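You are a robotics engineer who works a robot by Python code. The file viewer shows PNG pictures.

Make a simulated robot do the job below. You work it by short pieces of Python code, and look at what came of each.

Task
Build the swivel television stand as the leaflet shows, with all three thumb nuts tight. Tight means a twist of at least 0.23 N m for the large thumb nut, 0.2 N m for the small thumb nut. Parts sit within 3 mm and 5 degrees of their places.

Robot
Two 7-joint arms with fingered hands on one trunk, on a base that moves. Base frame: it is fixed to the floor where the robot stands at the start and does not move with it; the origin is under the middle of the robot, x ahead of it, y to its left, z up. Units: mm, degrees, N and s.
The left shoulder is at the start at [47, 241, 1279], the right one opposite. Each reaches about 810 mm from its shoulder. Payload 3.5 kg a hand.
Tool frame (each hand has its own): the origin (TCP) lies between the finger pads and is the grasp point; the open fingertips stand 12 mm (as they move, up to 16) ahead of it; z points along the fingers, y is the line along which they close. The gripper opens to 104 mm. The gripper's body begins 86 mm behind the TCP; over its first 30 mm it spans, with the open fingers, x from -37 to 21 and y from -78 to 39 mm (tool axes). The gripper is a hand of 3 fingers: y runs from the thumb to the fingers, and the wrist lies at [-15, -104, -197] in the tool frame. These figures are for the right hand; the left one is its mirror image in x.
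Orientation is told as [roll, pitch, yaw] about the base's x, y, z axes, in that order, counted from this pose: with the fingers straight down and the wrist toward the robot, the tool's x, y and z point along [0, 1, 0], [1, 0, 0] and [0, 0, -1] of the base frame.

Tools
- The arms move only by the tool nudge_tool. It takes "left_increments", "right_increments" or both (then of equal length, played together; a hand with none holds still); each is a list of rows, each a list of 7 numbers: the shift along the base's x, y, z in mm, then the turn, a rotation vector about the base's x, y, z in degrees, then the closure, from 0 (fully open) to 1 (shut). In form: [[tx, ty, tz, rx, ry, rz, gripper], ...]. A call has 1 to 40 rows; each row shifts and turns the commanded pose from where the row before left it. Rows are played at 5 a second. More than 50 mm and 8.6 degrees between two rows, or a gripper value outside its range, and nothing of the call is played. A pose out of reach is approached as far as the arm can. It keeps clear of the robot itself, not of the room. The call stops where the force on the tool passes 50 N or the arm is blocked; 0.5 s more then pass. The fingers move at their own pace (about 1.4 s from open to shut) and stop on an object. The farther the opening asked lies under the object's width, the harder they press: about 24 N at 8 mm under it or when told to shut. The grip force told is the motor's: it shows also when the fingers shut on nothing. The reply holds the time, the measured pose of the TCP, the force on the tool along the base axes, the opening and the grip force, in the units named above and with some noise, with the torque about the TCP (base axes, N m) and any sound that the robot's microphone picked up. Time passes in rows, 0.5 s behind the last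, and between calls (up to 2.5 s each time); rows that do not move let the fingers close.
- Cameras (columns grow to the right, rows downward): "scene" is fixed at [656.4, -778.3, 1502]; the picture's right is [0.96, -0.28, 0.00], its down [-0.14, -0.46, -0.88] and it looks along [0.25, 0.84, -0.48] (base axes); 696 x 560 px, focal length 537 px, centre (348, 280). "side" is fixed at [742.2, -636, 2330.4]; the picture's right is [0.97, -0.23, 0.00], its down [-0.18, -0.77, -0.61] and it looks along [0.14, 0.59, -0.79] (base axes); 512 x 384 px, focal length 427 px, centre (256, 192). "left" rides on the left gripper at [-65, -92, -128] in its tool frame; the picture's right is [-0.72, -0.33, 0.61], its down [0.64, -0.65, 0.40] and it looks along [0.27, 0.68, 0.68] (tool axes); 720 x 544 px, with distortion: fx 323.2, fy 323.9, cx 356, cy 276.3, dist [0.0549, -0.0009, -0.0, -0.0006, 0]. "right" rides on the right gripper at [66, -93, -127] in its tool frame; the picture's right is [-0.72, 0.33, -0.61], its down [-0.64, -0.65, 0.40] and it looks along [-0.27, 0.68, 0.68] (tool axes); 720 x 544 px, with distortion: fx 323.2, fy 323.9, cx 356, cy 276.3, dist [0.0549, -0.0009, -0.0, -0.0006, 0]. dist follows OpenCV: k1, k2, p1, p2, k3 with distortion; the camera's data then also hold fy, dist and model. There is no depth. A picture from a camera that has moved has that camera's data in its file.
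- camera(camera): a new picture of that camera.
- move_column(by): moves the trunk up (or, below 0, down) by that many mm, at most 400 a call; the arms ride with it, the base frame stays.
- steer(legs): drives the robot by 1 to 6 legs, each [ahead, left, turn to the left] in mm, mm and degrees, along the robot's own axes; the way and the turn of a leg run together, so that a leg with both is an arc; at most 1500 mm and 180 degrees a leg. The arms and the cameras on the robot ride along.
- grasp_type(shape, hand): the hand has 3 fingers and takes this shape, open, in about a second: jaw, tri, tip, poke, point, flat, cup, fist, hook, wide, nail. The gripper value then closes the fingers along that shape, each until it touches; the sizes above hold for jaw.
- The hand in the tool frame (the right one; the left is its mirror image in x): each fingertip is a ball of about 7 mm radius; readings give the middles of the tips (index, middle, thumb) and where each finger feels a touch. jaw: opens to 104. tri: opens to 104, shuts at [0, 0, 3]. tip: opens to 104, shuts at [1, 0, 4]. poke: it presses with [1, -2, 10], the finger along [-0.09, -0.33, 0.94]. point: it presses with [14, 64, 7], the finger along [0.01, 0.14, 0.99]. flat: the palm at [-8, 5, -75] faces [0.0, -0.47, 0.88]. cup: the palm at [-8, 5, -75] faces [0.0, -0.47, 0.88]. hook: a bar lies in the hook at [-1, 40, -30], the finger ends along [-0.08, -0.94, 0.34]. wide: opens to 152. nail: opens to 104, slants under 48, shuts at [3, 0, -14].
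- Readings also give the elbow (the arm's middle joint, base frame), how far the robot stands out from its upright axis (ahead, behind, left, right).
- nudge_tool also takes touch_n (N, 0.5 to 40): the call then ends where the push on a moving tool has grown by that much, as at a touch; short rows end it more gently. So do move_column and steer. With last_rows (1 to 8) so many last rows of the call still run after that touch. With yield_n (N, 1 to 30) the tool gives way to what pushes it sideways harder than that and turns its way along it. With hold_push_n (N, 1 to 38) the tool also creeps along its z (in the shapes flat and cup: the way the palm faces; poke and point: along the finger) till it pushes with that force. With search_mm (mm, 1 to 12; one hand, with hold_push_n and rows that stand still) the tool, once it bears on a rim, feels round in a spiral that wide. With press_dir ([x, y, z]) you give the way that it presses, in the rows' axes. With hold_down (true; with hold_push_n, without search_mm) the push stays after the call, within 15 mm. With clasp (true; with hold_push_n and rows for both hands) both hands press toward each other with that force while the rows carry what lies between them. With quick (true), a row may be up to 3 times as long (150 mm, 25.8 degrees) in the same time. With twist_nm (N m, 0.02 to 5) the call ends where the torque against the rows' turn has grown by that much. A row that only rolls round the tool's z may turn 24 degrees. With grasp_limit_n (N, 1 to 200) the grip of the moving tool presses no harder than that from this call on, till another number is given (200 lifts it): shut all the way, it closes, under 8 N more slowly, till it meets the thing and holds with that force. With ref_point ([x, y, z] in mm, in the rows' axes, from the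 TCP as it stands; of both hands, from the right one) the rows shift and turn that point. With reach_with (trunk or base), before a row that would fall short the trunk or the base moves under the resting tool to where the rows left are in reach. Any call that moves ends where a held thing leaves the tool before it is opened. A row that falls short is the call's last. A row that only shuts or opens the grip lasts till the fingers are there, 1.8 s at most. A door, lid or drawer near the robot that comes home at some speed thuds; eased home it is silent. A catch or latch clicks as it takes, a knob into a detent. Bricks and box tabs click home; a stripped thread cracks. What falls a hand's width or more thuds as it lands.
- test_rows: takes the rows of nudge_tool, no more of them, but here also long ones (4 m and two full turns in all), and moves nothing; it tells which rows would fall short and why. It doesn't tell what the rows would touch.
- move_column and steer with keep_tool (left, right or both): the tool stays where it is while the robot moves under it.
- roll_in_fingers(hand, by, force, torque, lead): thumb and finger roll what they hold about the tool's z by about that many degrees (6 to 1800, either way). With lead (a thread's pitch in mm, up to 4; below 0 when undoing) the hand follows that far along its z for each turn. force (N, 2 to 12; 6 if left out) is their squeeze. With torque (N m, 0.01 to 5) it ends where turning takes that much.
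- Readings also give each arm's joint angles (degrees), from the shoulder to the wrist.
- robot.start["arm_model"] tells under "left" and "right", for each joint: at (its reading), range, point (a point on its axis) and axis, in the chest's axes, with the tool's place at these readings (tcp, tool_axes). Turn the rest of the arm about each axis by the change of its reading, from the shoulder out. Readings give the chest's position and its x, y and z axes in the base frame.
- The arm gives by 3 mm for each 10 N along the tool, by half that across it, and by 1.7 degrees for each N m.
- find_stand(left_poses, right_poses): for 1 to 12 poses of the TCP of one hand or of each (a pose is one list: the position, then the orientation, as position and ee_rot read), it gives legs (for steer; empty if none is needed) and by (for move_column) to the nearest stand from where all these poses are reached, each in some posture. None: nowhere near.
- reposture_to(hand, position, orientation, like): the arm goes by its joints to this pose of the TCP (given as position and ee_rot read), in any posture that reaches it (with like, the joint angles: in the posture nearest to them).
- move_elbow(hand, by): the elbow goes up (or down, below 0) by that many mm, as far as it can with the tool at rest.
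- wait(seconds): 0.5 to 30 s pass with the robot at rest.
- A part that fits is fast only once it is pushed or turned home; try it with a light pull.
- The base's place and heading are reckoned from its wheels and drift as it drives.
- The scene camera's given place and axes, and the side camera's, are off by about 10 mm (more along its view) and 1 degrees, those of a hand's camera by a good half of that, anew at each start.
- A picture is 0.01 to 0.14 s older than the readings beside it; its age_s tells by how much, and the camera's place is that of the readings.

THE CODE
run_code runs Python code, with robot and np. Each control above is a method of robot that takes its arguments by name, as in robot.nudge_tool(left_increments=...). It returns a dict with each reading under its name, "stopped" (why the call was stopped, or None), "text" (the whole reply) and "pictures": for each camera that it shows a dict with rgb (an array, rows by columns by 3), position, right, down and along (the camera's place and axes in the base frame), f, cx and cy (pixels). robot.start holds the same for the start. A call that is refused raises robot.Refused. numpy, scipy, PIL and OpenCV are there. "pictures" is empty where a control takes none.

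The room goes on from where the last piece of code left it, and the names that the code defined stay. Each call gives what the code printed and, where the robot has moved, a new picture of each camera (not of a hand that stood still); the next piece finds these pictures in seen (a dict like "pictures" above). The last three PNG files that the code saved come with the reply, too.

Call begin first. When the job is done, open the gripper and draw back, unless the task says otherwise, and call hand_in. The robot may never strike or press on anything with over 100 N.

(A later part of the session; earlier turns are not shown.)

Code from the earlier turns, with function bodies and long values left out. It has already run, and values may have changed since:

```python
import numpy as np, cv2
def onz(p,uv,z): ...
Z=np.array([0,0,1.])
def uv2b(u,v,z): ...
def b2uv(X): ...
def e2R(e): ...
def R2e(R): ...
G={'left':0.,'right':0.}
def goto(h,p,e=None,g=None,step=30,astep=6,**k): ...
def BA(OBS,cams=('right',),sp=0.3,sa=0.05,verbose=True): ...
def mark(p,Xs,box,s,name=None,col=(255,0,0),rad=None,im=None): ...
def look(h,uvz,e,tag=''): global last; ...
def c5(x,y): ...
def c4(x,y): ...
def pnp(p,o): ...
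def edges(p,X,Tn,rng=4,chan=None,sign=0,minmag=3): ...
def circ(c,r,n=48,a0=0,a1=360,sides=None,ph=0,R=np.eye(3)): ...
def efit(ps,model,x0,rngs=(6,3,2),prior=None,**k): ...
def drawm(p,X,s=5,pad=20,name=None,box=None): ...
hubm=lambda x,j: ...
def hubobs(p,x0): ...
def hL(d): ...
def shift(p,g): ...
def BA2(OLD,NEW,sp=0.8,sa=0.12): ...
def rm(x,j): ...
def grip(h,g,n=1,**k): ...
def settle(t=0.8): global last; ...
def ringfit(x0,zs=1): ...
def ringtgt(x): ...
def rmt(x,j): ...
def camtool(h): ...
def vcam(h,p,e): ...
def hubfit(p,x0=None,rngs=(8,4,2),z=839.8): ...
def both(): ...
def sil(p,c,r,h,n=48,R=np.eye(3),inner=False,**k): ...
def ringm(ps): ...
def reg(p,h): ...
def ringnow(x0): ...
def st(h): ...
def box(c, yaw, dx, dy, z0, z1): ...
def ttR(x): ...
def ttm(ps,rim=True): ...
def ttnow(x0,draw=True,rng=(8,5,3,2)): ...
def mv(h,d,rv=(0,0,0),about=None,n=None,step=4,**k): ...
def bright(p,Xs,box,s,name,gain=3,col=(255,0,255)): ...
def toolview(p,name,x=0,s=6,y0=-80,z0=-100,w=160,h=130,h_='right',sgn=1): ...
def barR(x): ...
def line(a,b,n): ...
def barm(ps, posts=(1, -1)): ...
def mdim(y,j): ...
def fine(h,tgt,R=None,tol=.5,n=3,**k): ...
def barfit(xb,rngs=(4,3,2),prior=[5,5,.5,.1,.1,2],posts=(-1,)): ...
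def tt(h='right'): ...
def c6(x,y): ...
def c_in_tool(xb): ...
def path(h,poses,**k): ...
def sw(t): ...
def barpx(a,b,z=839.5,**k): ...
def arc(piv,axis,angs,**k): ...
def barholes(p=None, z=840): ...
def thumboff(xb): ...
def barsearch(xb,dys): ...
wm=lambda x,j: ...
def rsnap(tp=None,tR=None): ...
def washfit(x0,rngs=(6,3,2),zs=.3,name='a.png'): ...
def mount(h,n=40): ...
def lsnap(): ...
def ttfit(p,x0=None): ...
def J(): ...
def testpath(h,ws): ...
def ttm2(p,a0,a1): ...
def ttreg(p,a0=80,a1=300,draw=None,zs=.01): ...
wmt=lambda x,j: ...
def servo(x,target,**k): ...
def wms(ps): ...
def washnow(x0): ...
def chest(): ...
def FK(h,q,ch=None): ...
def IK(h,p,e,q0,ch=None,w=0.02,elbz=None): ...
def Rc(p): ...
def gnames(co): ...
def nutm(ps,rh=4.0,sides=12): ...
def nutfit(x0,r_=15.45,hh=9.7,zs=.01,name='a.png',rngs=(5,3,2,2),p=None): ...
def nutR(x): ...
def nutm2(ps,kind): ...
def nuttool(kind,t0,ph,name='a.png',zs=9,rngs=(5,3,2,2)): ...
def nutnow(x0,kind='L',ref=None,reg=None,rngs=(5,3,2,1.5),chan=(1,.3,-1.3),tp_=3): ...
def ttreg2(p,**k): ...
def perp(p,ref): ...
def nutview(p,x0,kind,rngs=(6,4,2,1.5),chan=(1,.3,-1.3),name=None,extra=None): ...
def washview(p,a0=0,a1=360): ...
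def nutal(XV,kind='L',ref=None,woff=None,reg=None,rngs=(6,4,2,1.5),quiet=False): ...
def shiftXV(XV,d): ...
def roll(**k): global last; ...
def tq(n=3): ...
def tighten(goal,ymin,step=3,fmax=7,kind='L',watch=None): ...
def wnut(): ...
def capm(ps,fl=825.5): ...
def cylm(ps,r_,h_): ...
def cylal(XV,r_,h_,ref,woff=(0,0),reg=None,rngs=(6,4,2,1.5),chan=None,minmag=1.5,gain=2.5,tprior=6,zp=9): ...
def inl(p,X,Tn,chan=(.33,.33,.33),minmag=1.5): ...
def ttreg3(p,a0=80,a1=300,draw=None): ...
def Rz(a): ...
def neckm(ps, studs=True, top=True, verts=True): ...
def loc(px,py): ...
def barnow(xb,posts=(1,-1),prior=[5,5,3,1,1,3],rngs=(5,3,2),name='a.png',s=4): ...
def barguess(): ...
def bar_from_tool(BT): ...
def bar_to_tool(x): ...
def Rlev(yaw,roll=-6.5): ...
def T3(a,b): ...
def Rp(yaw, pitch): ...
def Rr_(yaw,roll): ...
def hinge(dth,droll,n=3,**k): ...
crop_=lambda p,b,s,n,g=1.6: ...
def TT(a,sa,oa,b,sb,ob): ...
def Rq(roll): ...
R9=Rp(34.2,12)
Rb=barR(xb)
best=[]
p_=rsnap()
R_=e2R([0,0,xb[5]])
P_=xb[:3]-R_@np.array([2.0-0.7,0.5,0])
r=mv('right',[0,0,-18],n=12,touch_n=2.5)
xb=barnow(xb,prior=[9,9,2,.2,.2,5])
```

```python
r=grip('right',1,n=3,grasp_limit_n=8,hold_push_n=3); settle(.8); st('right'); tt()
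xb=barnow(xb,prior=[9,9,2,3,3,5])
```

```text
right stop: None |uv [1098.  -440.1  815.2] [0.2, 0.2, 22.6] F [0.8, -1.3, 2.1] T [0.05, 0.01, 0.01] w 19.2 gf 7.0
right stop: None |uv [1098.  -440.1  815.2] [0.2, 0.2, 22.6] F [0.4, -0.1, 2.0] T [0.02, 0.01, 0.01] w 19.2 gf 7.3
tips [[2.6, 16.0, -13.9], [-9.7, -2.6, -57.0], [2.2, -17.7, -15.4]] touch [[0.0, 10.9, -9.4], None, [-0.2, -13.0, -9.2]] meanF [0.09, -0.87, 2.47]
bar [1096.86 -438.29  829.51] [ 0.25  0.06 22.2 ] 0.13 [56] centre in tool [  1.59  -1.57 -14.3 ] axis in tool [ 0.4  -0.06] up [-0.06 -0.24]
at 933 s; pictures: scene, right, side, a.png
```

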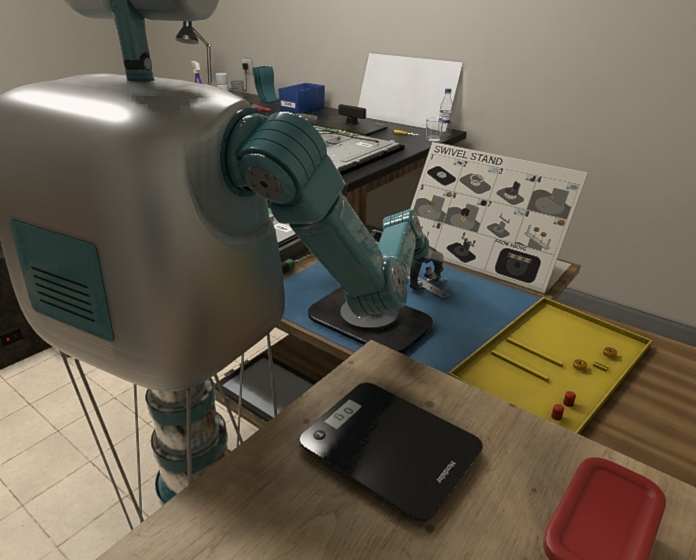

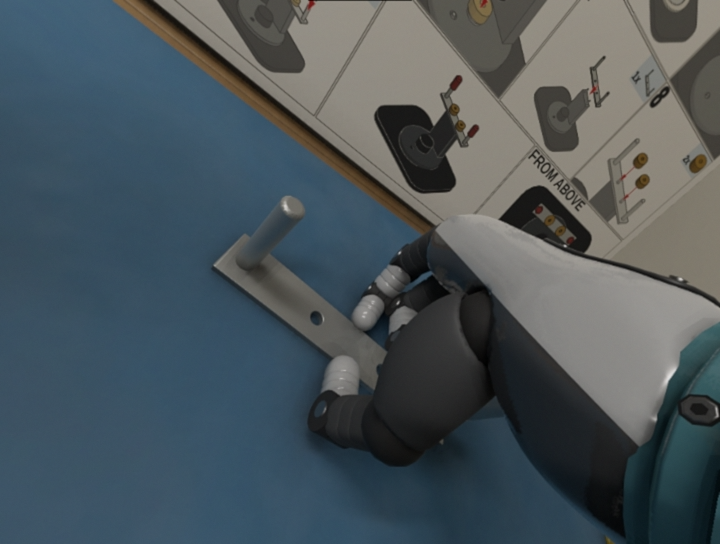

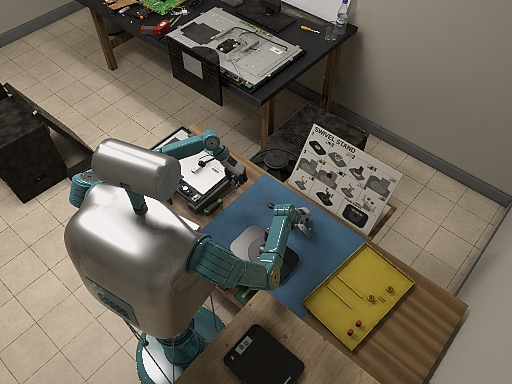

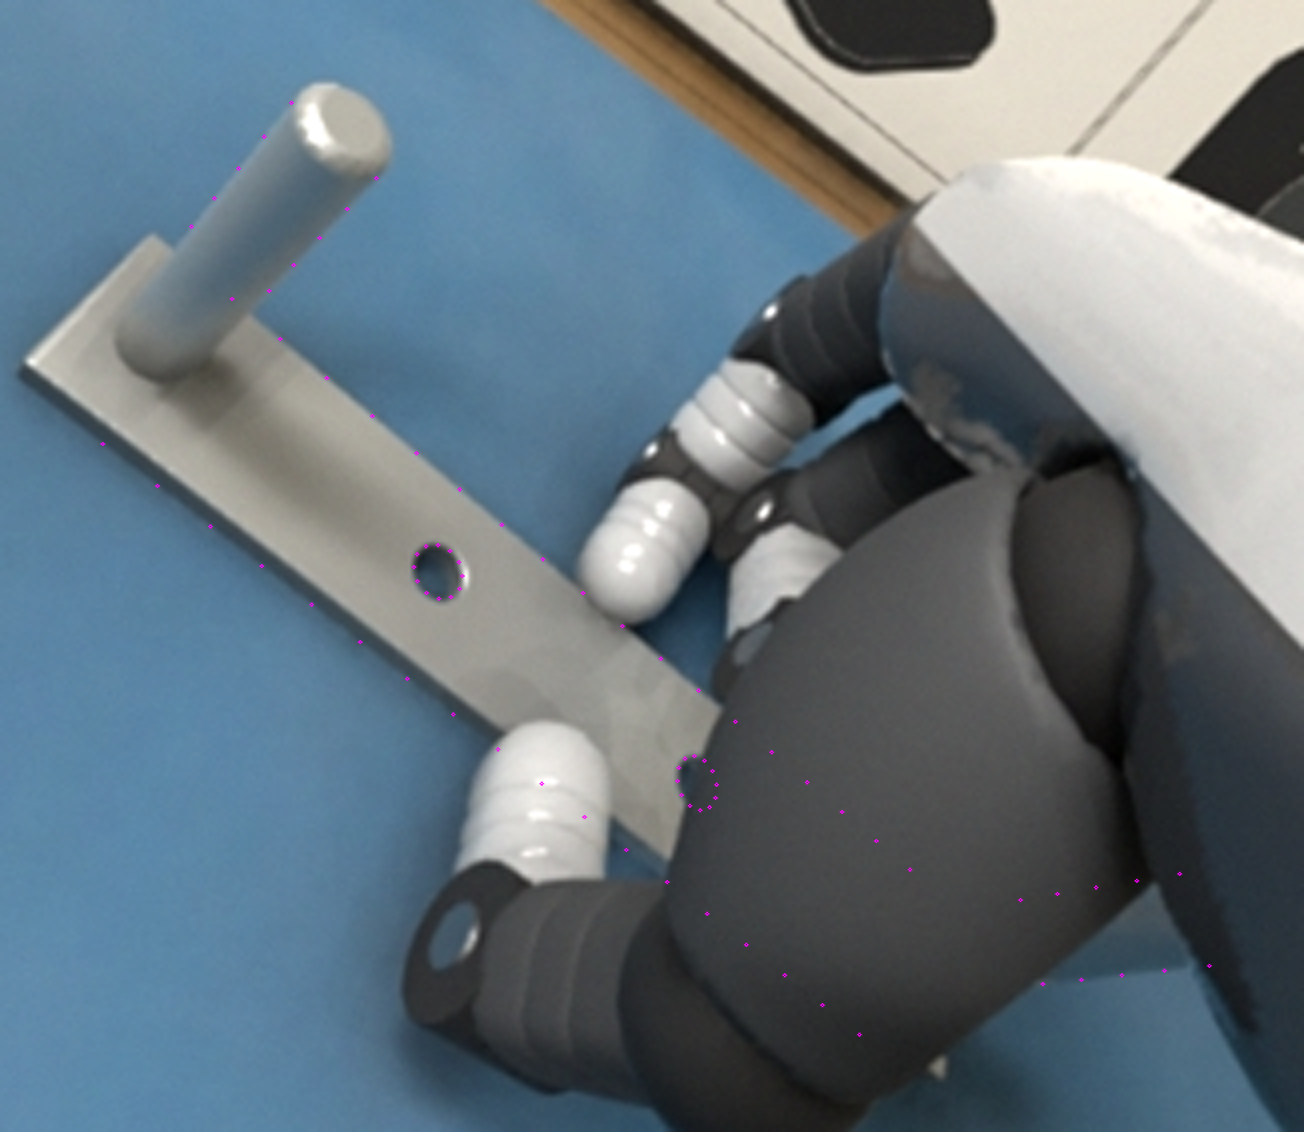

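```python
BT=bar_to_tool(xb)
r=mv('right',[0,0,7],n=4); settle(.8); tt()
xb=barnow(bar_from_tool(BT),prior=[5,5,3,4,4,3]); BT=bar_to_tool(xb)
settle(5); tt(); xb=barnow(bar_from_tool(BT),prior=[5,5,3,4,4,3]); BT=bar_to_tool(xb)
```

```text
right stop: None |uv [1097.5 -440.4  819.2] [0.2, 0.2, 22.4] F [0.1, -0.2, -1.3] T [-0.01, 0.04, -0.02] w 18.3 gf 7.4
tips [[3.1, 15.6, -13.1], [-9.7, -2.6, -57.0], [3.2, -18.3, -14.7]] touch [[-0.7, 10.8, -8.4], None, [-0.5, -13.1, -6.3]] meanF [-0.42, -0.19, -1.66]
bar [1095.9  -437.52  833.2 ] [-1.73 -0.73 21.48] 0.19 [56] centre in tool [  2.44  -2.45 -13.99] axis in tool [0.92 2.07] up [ 2.08 -0.22]
tips [[3.6, 16.3, -14.3], [-9.7, -2.6, -57.0], [1.7, -18.5, -13.6]] touch [[-2.6, 11.0, -8.8], None, [-1.1, -13.2, -6.6]] meanF [-0.01, 0.07, -1.5]
bar [1096.06 -438.33  832.31] [-1.72 -1.62 22.77] 0.17 [56] centre in tool [  1.69  -2.1  -13.1 ] axis in tool [-0.34  2.42] up [ 2.41 -1.05]
at 940 s; pictures: scene, right, side, a.png
```

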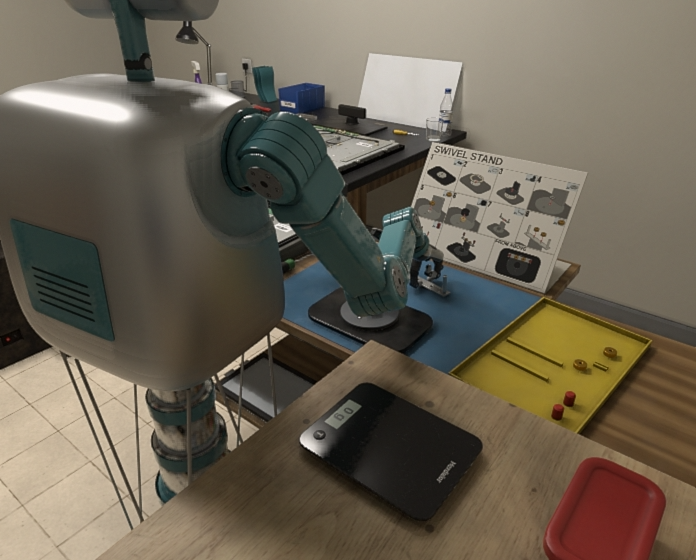

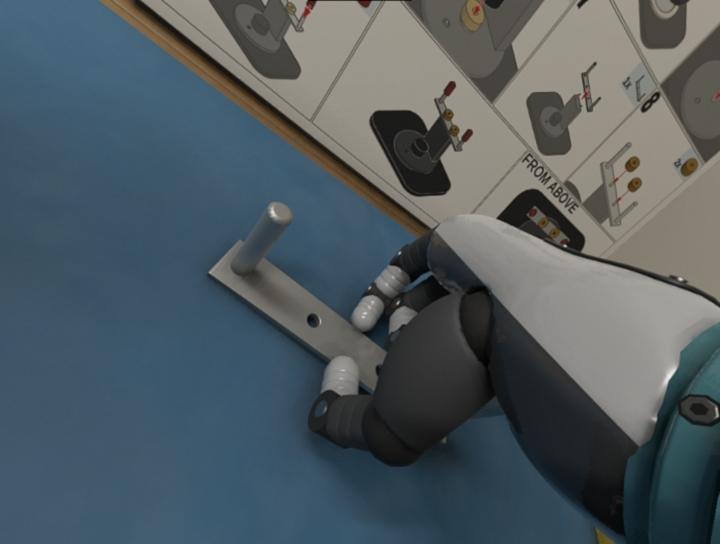

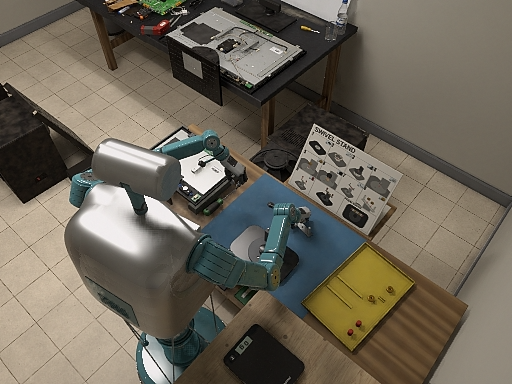

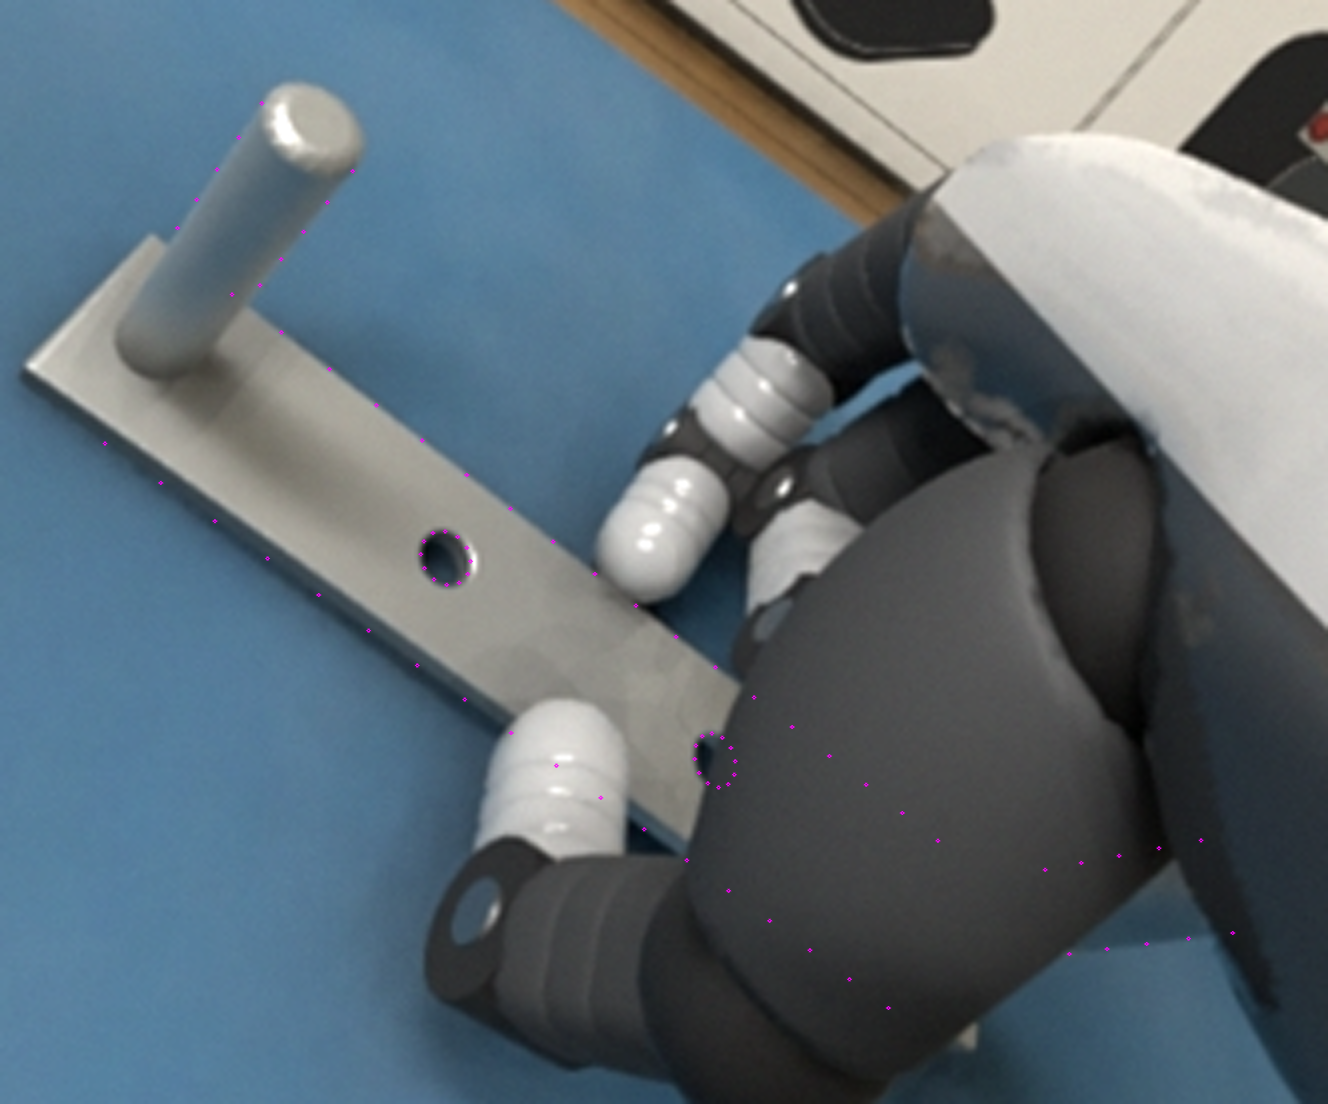

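```python
r=mv('right',[0,0,7],n=4); settle(.8); tt()
xb=barnow(bar_from_tool(BT),prior=[5,5,3,4,4,3],rngs=(8,5,3,2)); BT=bar_to_tool(xb)
settle(4); tt(); xb=barnow(bar_from_tool(BT),prior=[5,5,3,4,4,3]); BT=bar_to_tool(xb)
```

```text
right stop: None |uv [1097.9 -439.4  827.7] [0.2, 0.2, 22.4] F [-0.2, -0.3, -2.3] T [-0.01, -0.02, -0.01] w 17.7 gf 8.5
tips [[3.1, 16.5, -13.5], [-9.7, -2.6, -57.0], [1.7, -18.5, -13.6]] touch [[-0.9, 11.4, -7.0], None, [-2.5, -12.1, -7.3]] meanF [-0.45, -0.09, -1.44]
bar [1096.55 -437.62  840.31] [-7.3  -2.77 23.71] 0.15 [55] centre in tool [  1.45  -1.89 -12.2 ] axis in tool [-1.3   7.97] up [7.97 0.02]
tips [[3.1, 16.5, -13.5], [-9.7, -2.6, -57.0], [1.7, -18.5, -13.6]] touch [[-0.6, 11.2, -6.7], None, [-1.1, -13.0, -6.1]] meanF [0.04, 0.08, -1.39]
bar [1096.66 -437.38  840.09] [-7.31 -2.73 22.18] 0.12 [55] centre in tool [  1.7   -1.84 -11.98] axis in tool [0.22 7.97] up [7.97 0.06]
at 946 s; pictures: scene, right, side, a.png
```

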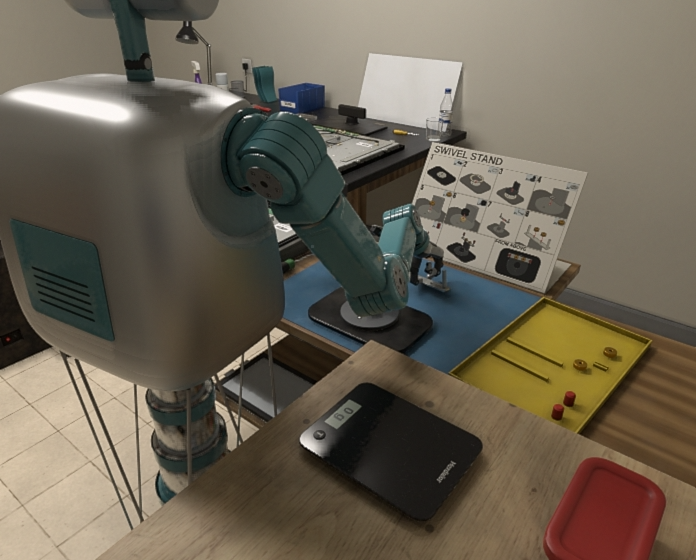

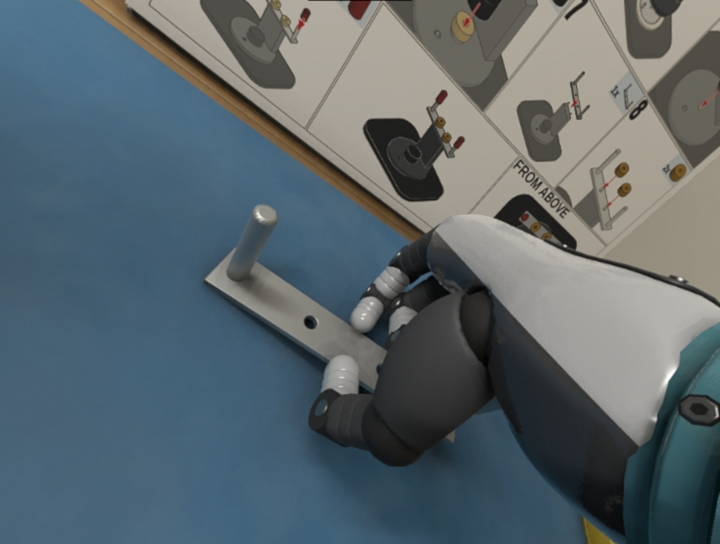

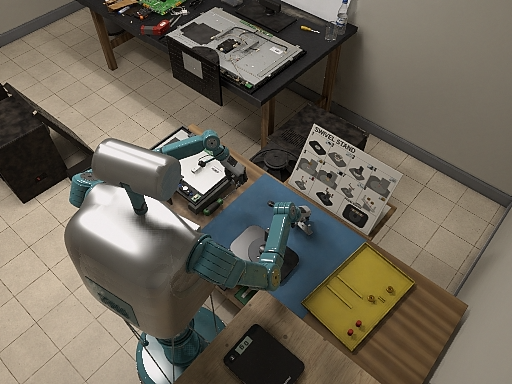

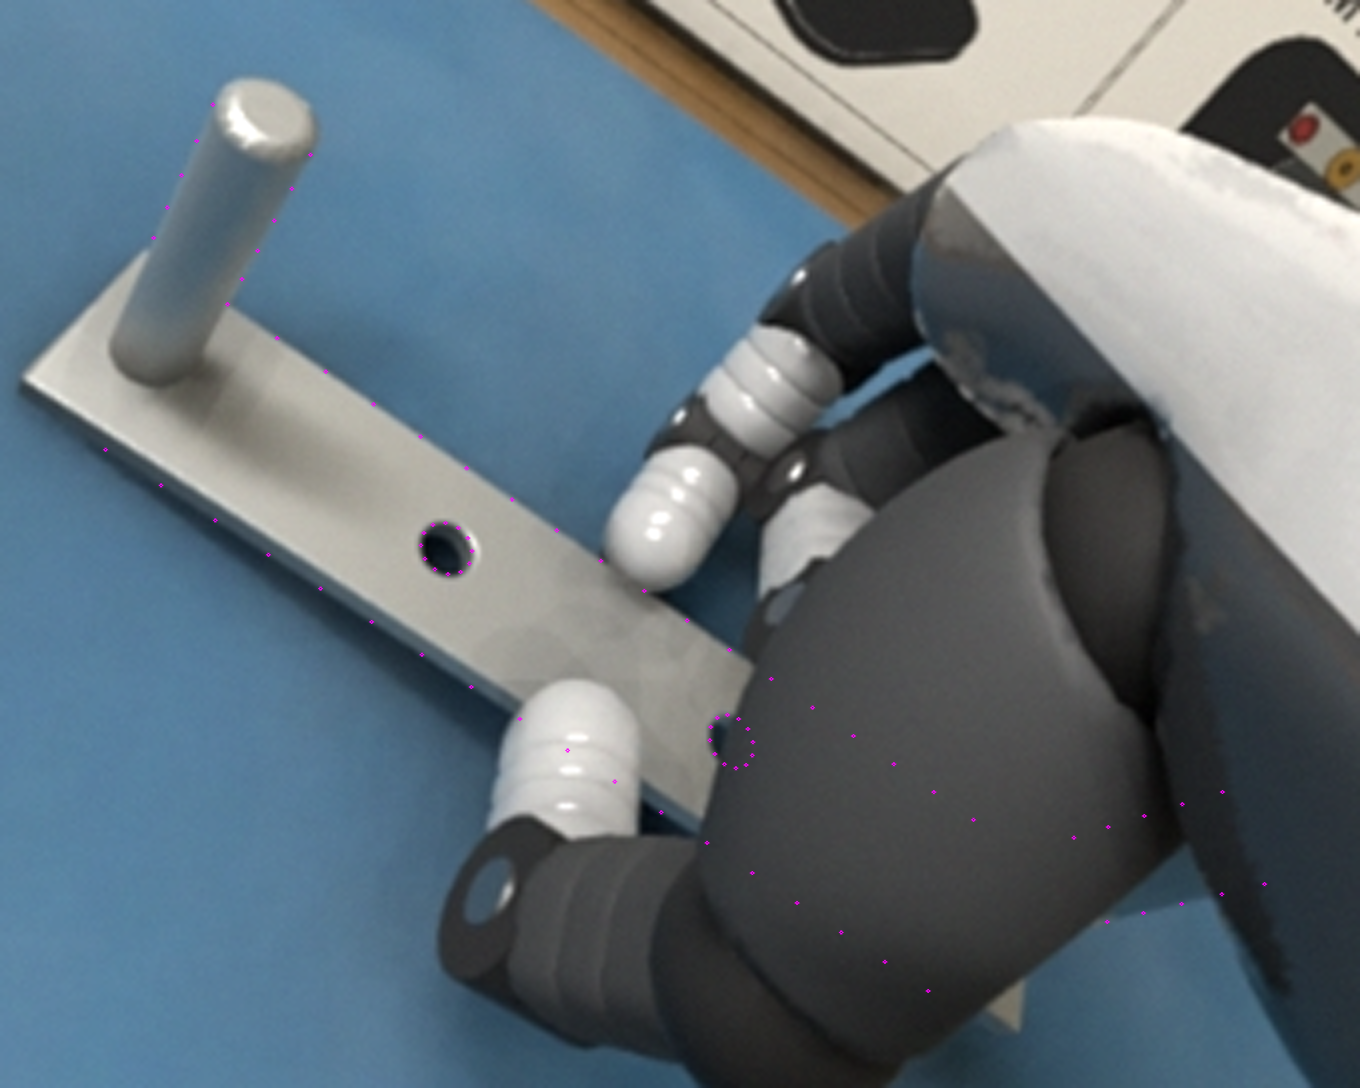

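```python
ax_=-barR(xb)[:,1].copy(); ax_[2]=0; ax_/=np.linalg.norm(ax_); print(b2uv(ax_))
r=mv('right',ax_*150+Z*1.0,n=16,touch_n=4); settle(.5); tt(); J()
xb=barnow(bar_from_tool(BT),prior=[5,5,3,4,4,3],rngs=(8,5,3,2)); BT=bar_to_tool(xb)
print('right end underside',b2uv(xb[:3]-barR(xb)[:,1]*75-4*Z),'left',b2uv(xb[:3]+barR(xb)[:,1]*75-4*Z))
```

```text
[-0.24 -0.97  0.  ]
right stop: None |uv [1060.5 -584.2  830.5] [0.2, 0.1, 22.4] F [0.3, -0.1, -1.4] T [0.03, 0.01, -0.01] w 16.4 gf 8.0
tips [[3.1, 16.5, -13.5], [-9.7, -2.6, -57.0], [1.7, -18.5, -13.6]] touch [[-1.6, 10.8, -7.3], None, [-0.7, -12.1, -6.5]] meanF [-0.49, 0.52, -1.43]
elbow [ 685. -649. 1037.] [15.0, 33.4, -10.1, 87.9, 14.0, -62.3, 35.9]
bar [1058.95 -581.88  842.6 ] [-8.42 -2.84 21.84] 0.13 [55] centre in tool [  1.89  -1.96 -11.99] axis in tool [0.55 9.03] up [9.03 0.38]
right end underside [1040.86 -653.74  850.17] left [1077.03 -510.02  827.04]
at 953 s; pictures: scene, right, side, a.png
```

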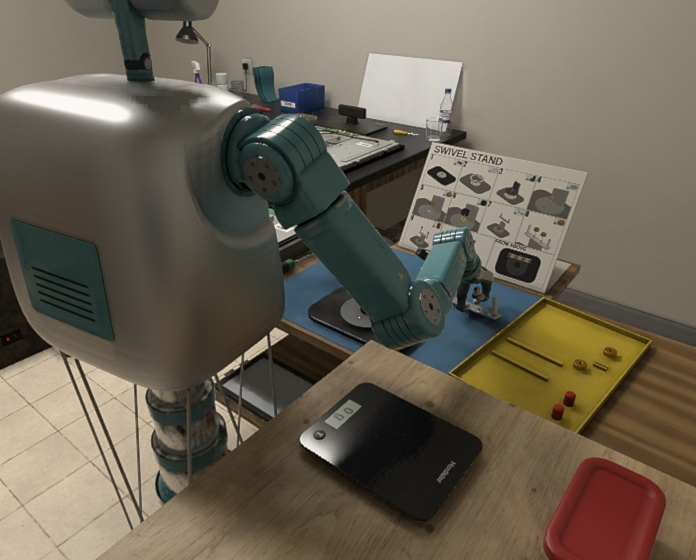

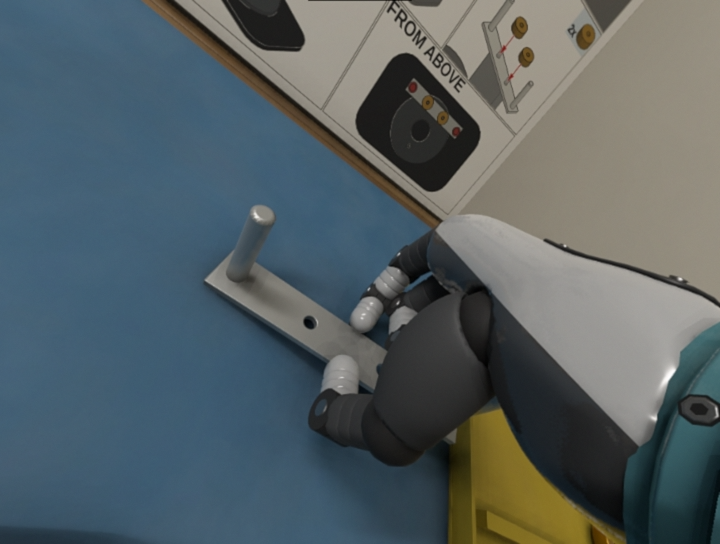

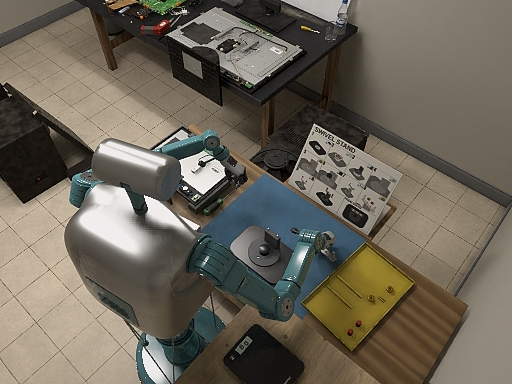

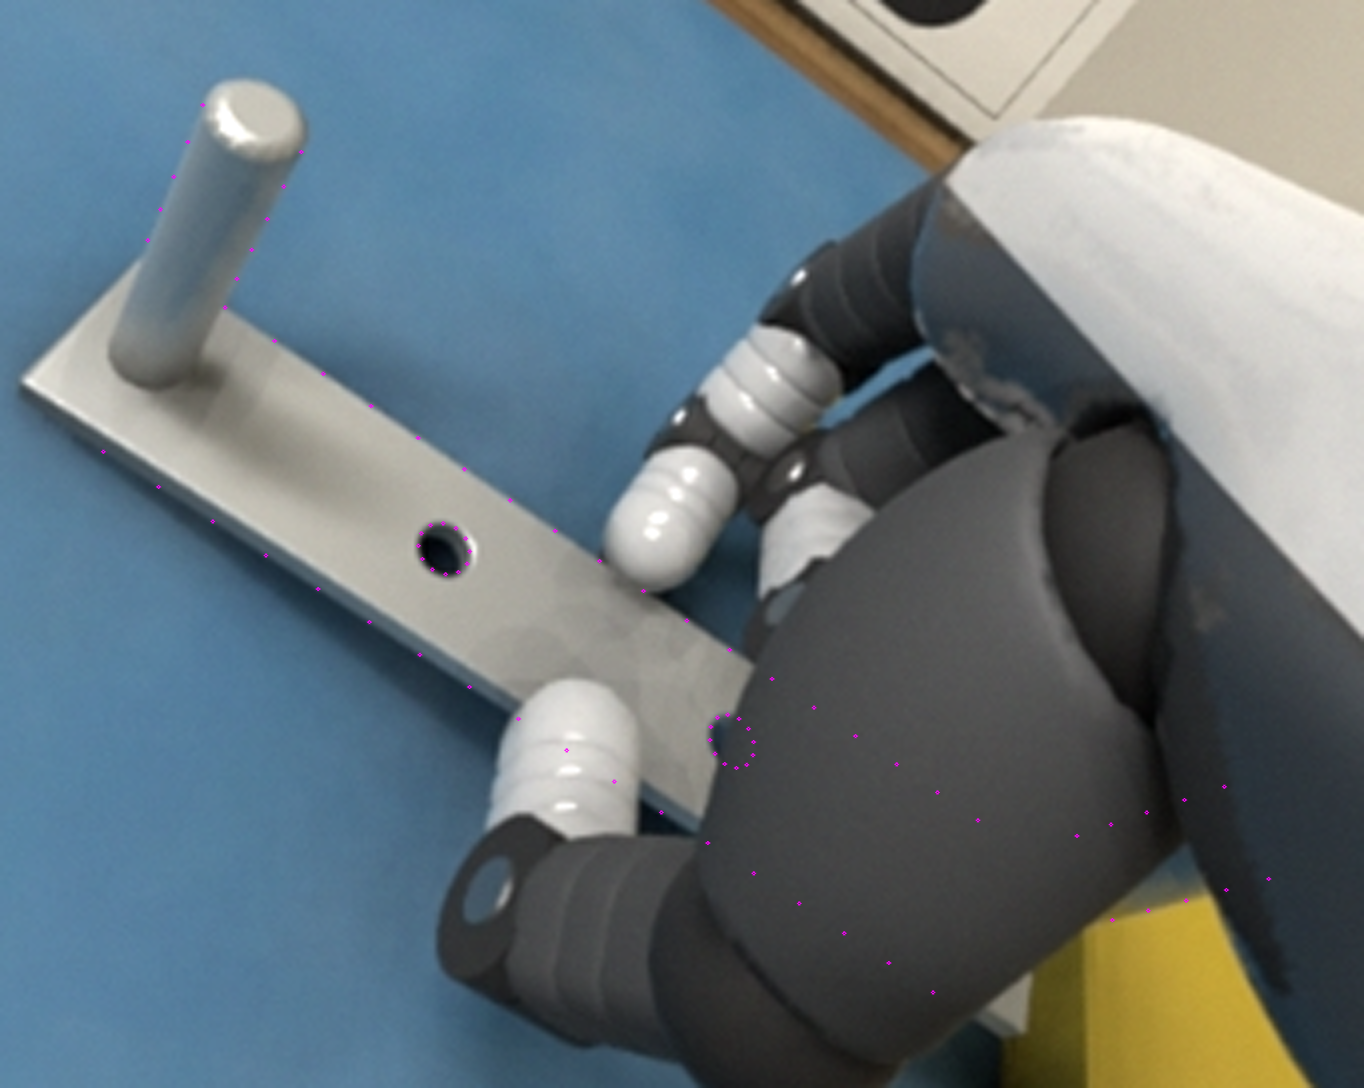

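```python
pr=rsnap()
for px in ((470,430),(470,540)): print('rim',b2uv(onz(pr,px,840)))
r=mv('right',ax_*50,n=8,touch_n=3); settle(.5); tt()
r=mv('right',[0,0,-6],n=6,touch_n=2); settle(.5); tt()
r=grip('right',0.62,n=2)
r=mv('right',[0,0,45],n=6,touch_n=4); settle(.6)
xb[:3]+=ax_*50-Z*2.5
xb=barnow(xb,prior=[5,5,3,4,4,3],rngs=(8,5,3,2))
```

```text
rim [1045.27 -684.06  840.  ]
rim [ 992.82 -676.88  840.  ]
right stop: None |uv [1049.1 -633.8  829.5] [0.2, 0.2, 22.4] F [0.2, -0.4, -2.0] T [0.01, -0.01, 0.0] w 16.7 gf 7.8
tips [[3.1, 15.0, -13.8], [-9.7, -2.6, -57.0], [1.7, -18.5, -13.6]] touch [[-2.1, 10.8, -8.2], None, [-0.9, -12.5, -6.1]] meanF [-0.18, 0.01, -1.37]
right stop: stopped in row 5 (right hand): the force on the tool changed by as much as was asked; the  |uv [1051.4 -633.6  828.4] [0.2, 0.2, 22.4] F [-0.9, 0.0, -0.7] T [-0.02, 0.02, -0.03] w 16.7 gf 8.0
tips [[3.1, 15.0, -13.8], [-9.7, -2.6, -57.0], [1.7, -18.5, -13.6]] touch [[-0.7, 11.1, -8.1], None, [-1.5, -13.7, -5.9]] meanF [0.23, -0.7, -0.69]
right stop: None |uv [1051.4 -633.6  828.3] [0.2, 0.2, 22.4] F [-0.2, -0.1, 0.3] T [0.02, 0.03, 0.0] w 39.3 gf 0.2
right stop: None |uv [1049.  -634.5  872.9] [0.2, 0.1, 22.4] F [-0.2, 0.1, 0.7] T [0.04, 0.0, -0.03] w 39.3 gf 0.0
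bar [1049.24 -632.46  837.78] [-8.87 -3.14 20.67] 0.34 [60] centre in tool [ 1.88 -0.19 34.92] axis in tool [1.71 9.56] up [9.56 0.38]
at 962 s; pictures: scene, right, side, a.png
```

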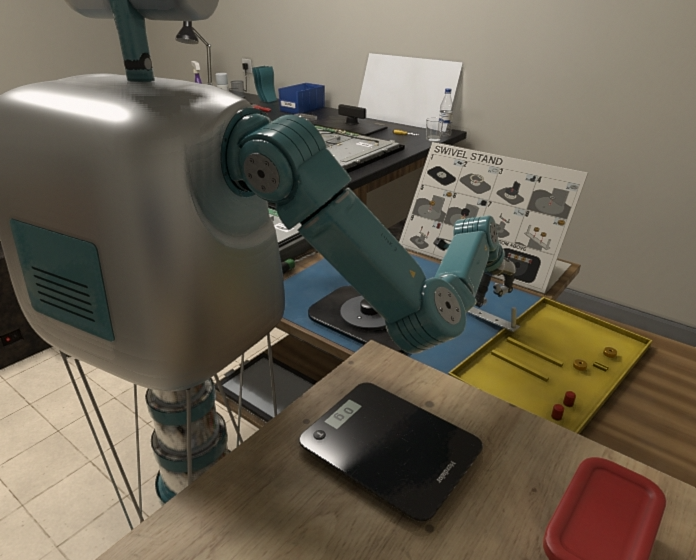

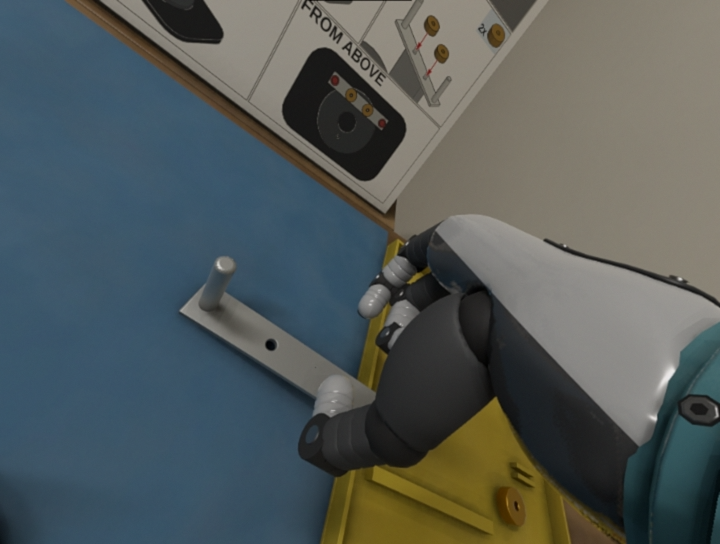

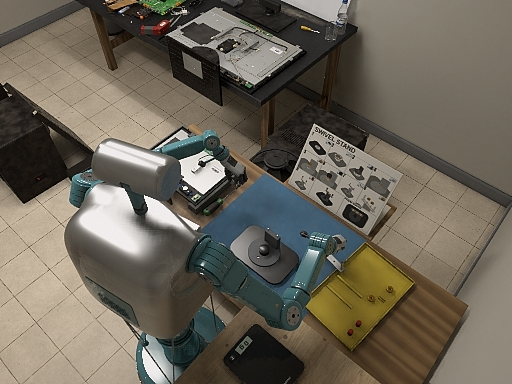

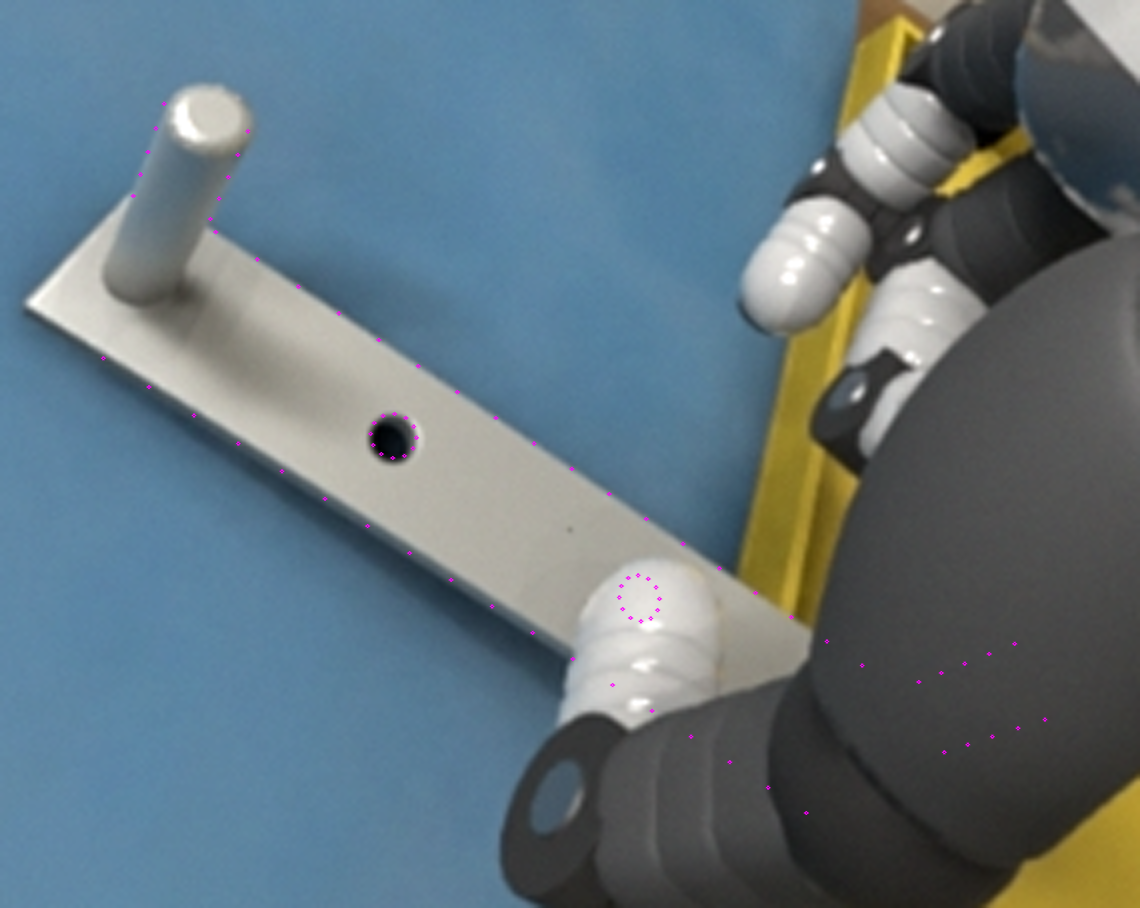

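```python
r=goto('left',uv2b(1011,-283,940),[-34,13,-1],step=15,astep=4,touch_n=8)
r=mv('right',[0,0,20],n=2)
r=robot.grasp_type(shape='tri',hand='right'); last=r; G['right']=0
r=grip('right',0.66,n=2); settle(.5)
xb=barnow(xb,prior=[5,5,3,4,4,3],rngs=(8,5,3,2),name='b.png')
def gripR(xb):
    Rb=barR(xb); return np.c_[Rb[:,1],Rb[:,0],-Rb[:,2]]
Rg=gripR(xb); print(R2e(Rg))
tgt_=xb[:3]-Rg@np.array([0.3,-0.5,-2.1])
r=goto('right',tgt_-Rg[:,2]*18,Rg,step=10,astep=3,touch_n=3); fine('right',tgt_-Rg[:,2]*16,Rg)
xb=barnow(xb,prior=[5,5,3,4,4,3]); J()
```

```text
left stop: None |uv [1010.6 -283.3  939.2] [-33.9, 12.7, -1.2] F [0.7, -0.3, 0.4] T [0.03, 0.01, -0.01] w 10.4 gf 0.0
right stop: None |uv [1048.6 -634.3  892. ] [0.2, 0.2, 22.4] F [-0.1, -0.2, -0.6] T [-0.01, -0.03, -0.02] w 39.3 gf 0.1
right stop: None |uv [1048.6 -634.3  892.1] [0.2, 0.2, 22.4] F [0.0, 0.9, 0.1] T [-0.01, -0.02, -0.01] w 36.0 gf 0.1
bar [1052.7  -636.18  826.42] [ -5.57 -13.9   21.27] 0.21 [63] centre in tool [-1.13  4.72 65.66] axis in tool [ 2.12 10.31] up [ 10.53 -10.8 ]
[-10.36 -10.88  22.26]
right stop: None |uv [1052.  -633.1  843.8] [-10.3, -10.5, 22.1] F [0.1, 0.7, 0.2] T [0.04, -0.03, 0.01] w 36.1 gf 0.0
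right stop: None |uv [1051.9 -632.1  840.6] [-10.6, -11.2, 22.5] F [-1.4, 0.6, 6.3] T [-0.08, 0.17, -0.02] w 33.7 gf 0.1
bar [1048.62 -632.04  829.97] [-7.04 -4.28 21.27] 0.37 [39] centre in tool [ 1.11 -5.16  9.78] axis in tool [-0.28 -2.39] up [-2.31  9.79]
elbow [ 650. -659. 1032.] [6.9, 34.8, -8.7, 93.8, -3.9, -57.9, 41.9]
at 977 s; pictures: scene, right, left, side, b.png, a.png
```

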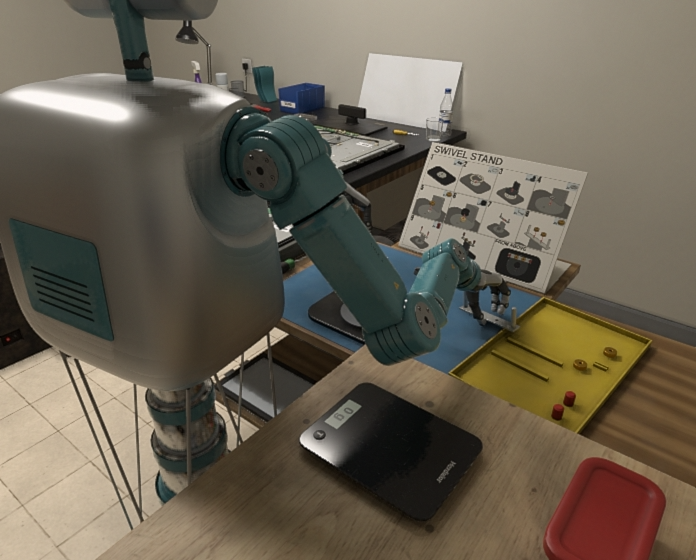

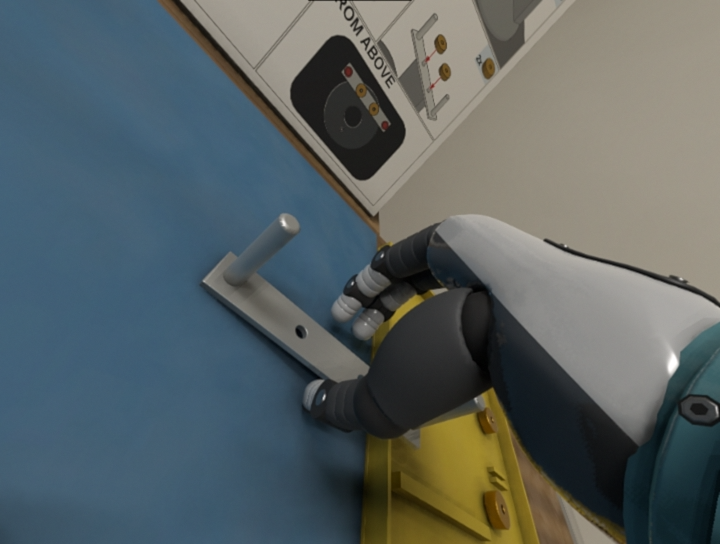

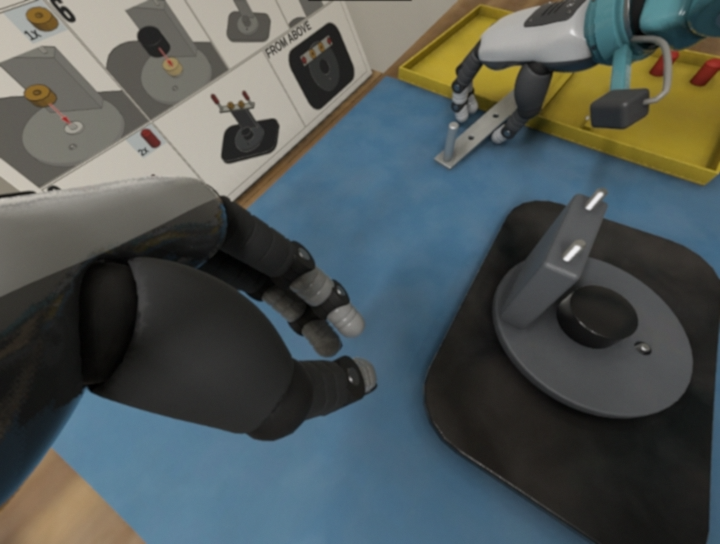

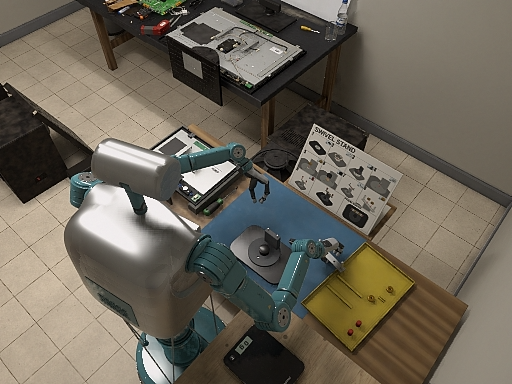

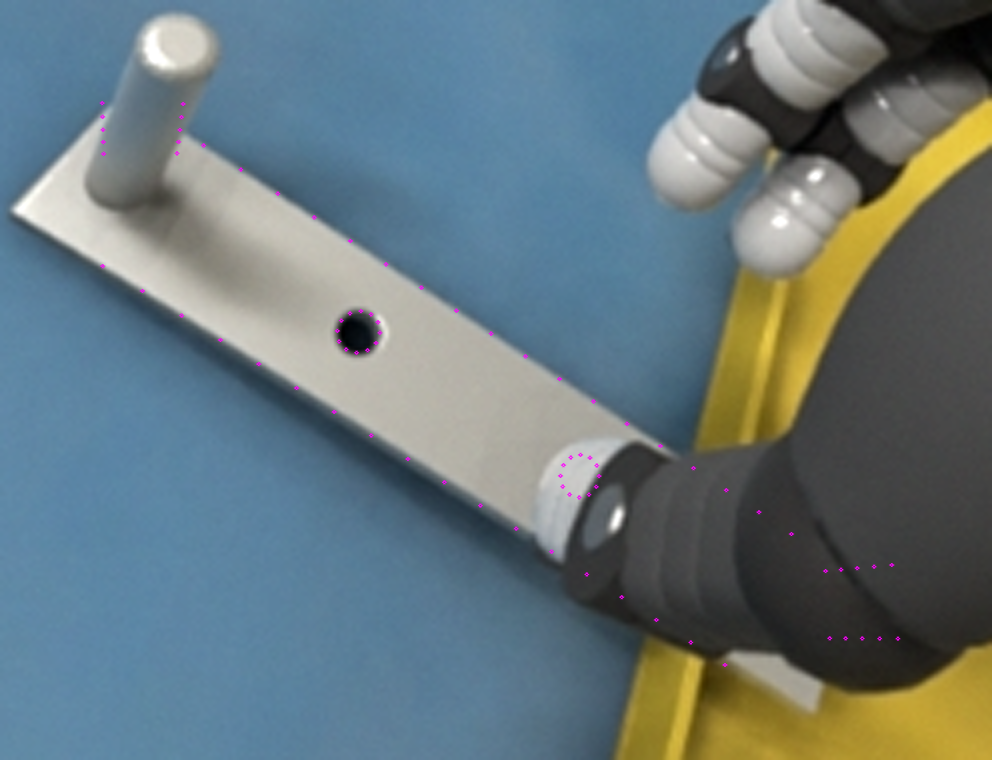

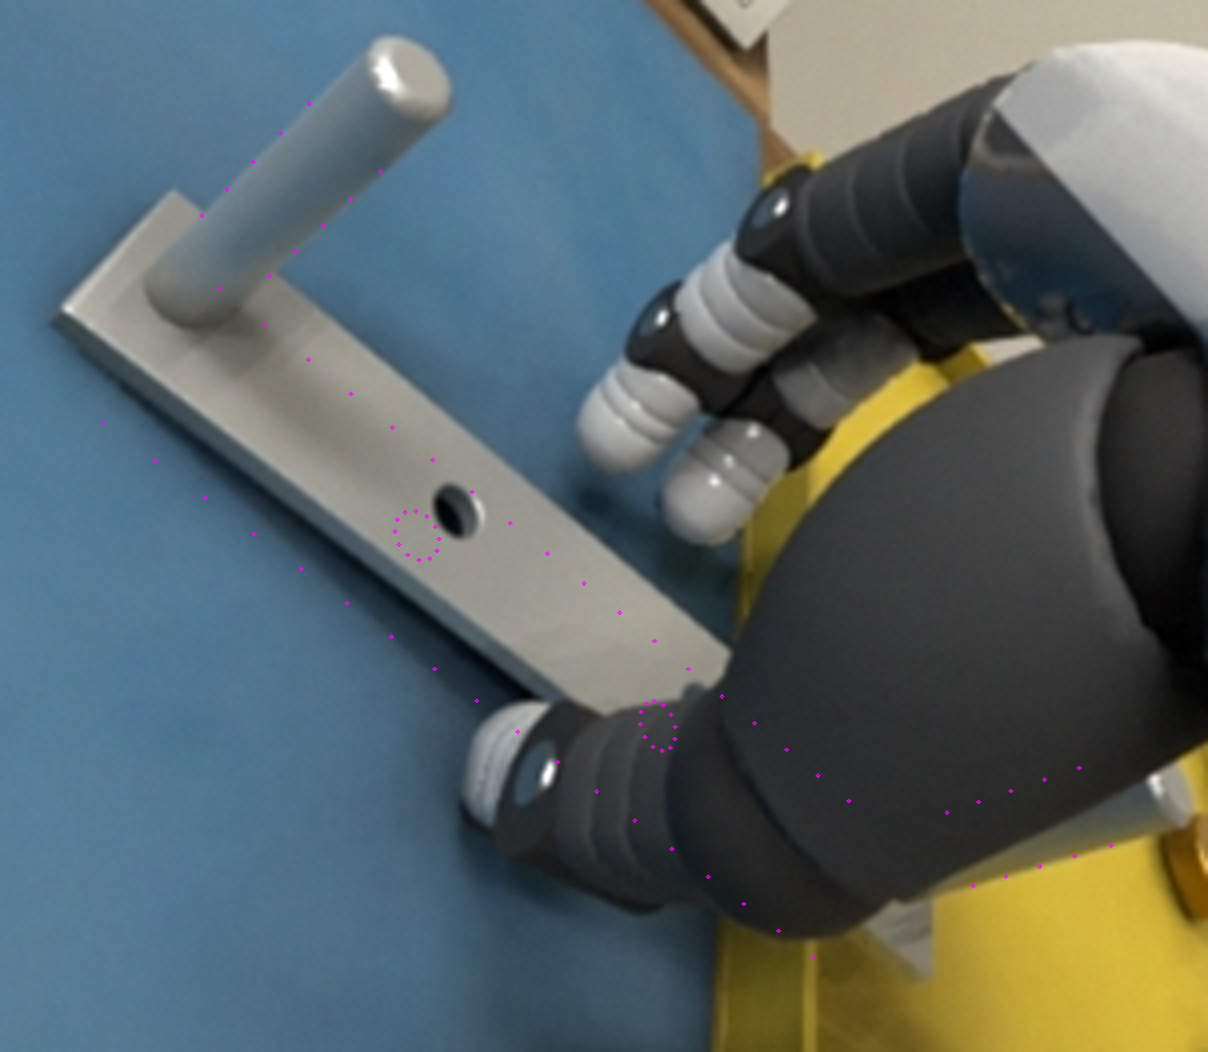

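```python
r=mv('right',[0,0,14],n=3)
def tiltx(c,yaw,t):
    ex=Rz(yaw)[:,0]; return np.r_[c,(-ex*t)[:2],yaw]
xb=tiltx(uv2b(1049.2,-632.3,839),21.5,8.6); print(xb)
Rg=gripR(xb); tgt_=xb[:3]-Rg@np.array([0.3,-0.5,-2.1])
r=goto('right',tgt_-Rg[:,2]*14,Rg,step=6,astep=3,touch_n=3); settle(.6)
xb=barnow(xb,prior=[5,5,2,1,1,3],rngs=(7,4,3,2))
```

```text
right stop: None |uv [1051.5 -635.5  852.1] [-10.6, -11.1, 22.5] F [0.2, -0.2, 0.3] T [0.01, 0.02, -0.03] w 36.7 gf 0.0
[1220.48  105.16  839.     -8.     -3.15   21.5 ]
right stop: None |uv [1049.9 -630.   851.3] [-8.6, -0.1, 21.4] F [-0.2, 0.4, -0.5] T [-0.01, 0.01, -0.03] w 36.7 gf 0.0
bar [1048.11 -632.41  839.45] [-6.56 -3.49 21.85] 0.14 [57] centre in tool [-1.26 -1.38 12.27] axis in tool [-0.4  -1.21] up [-1.22 -0.75]
at 980 s; pictures: scene, right, side, a.png
```

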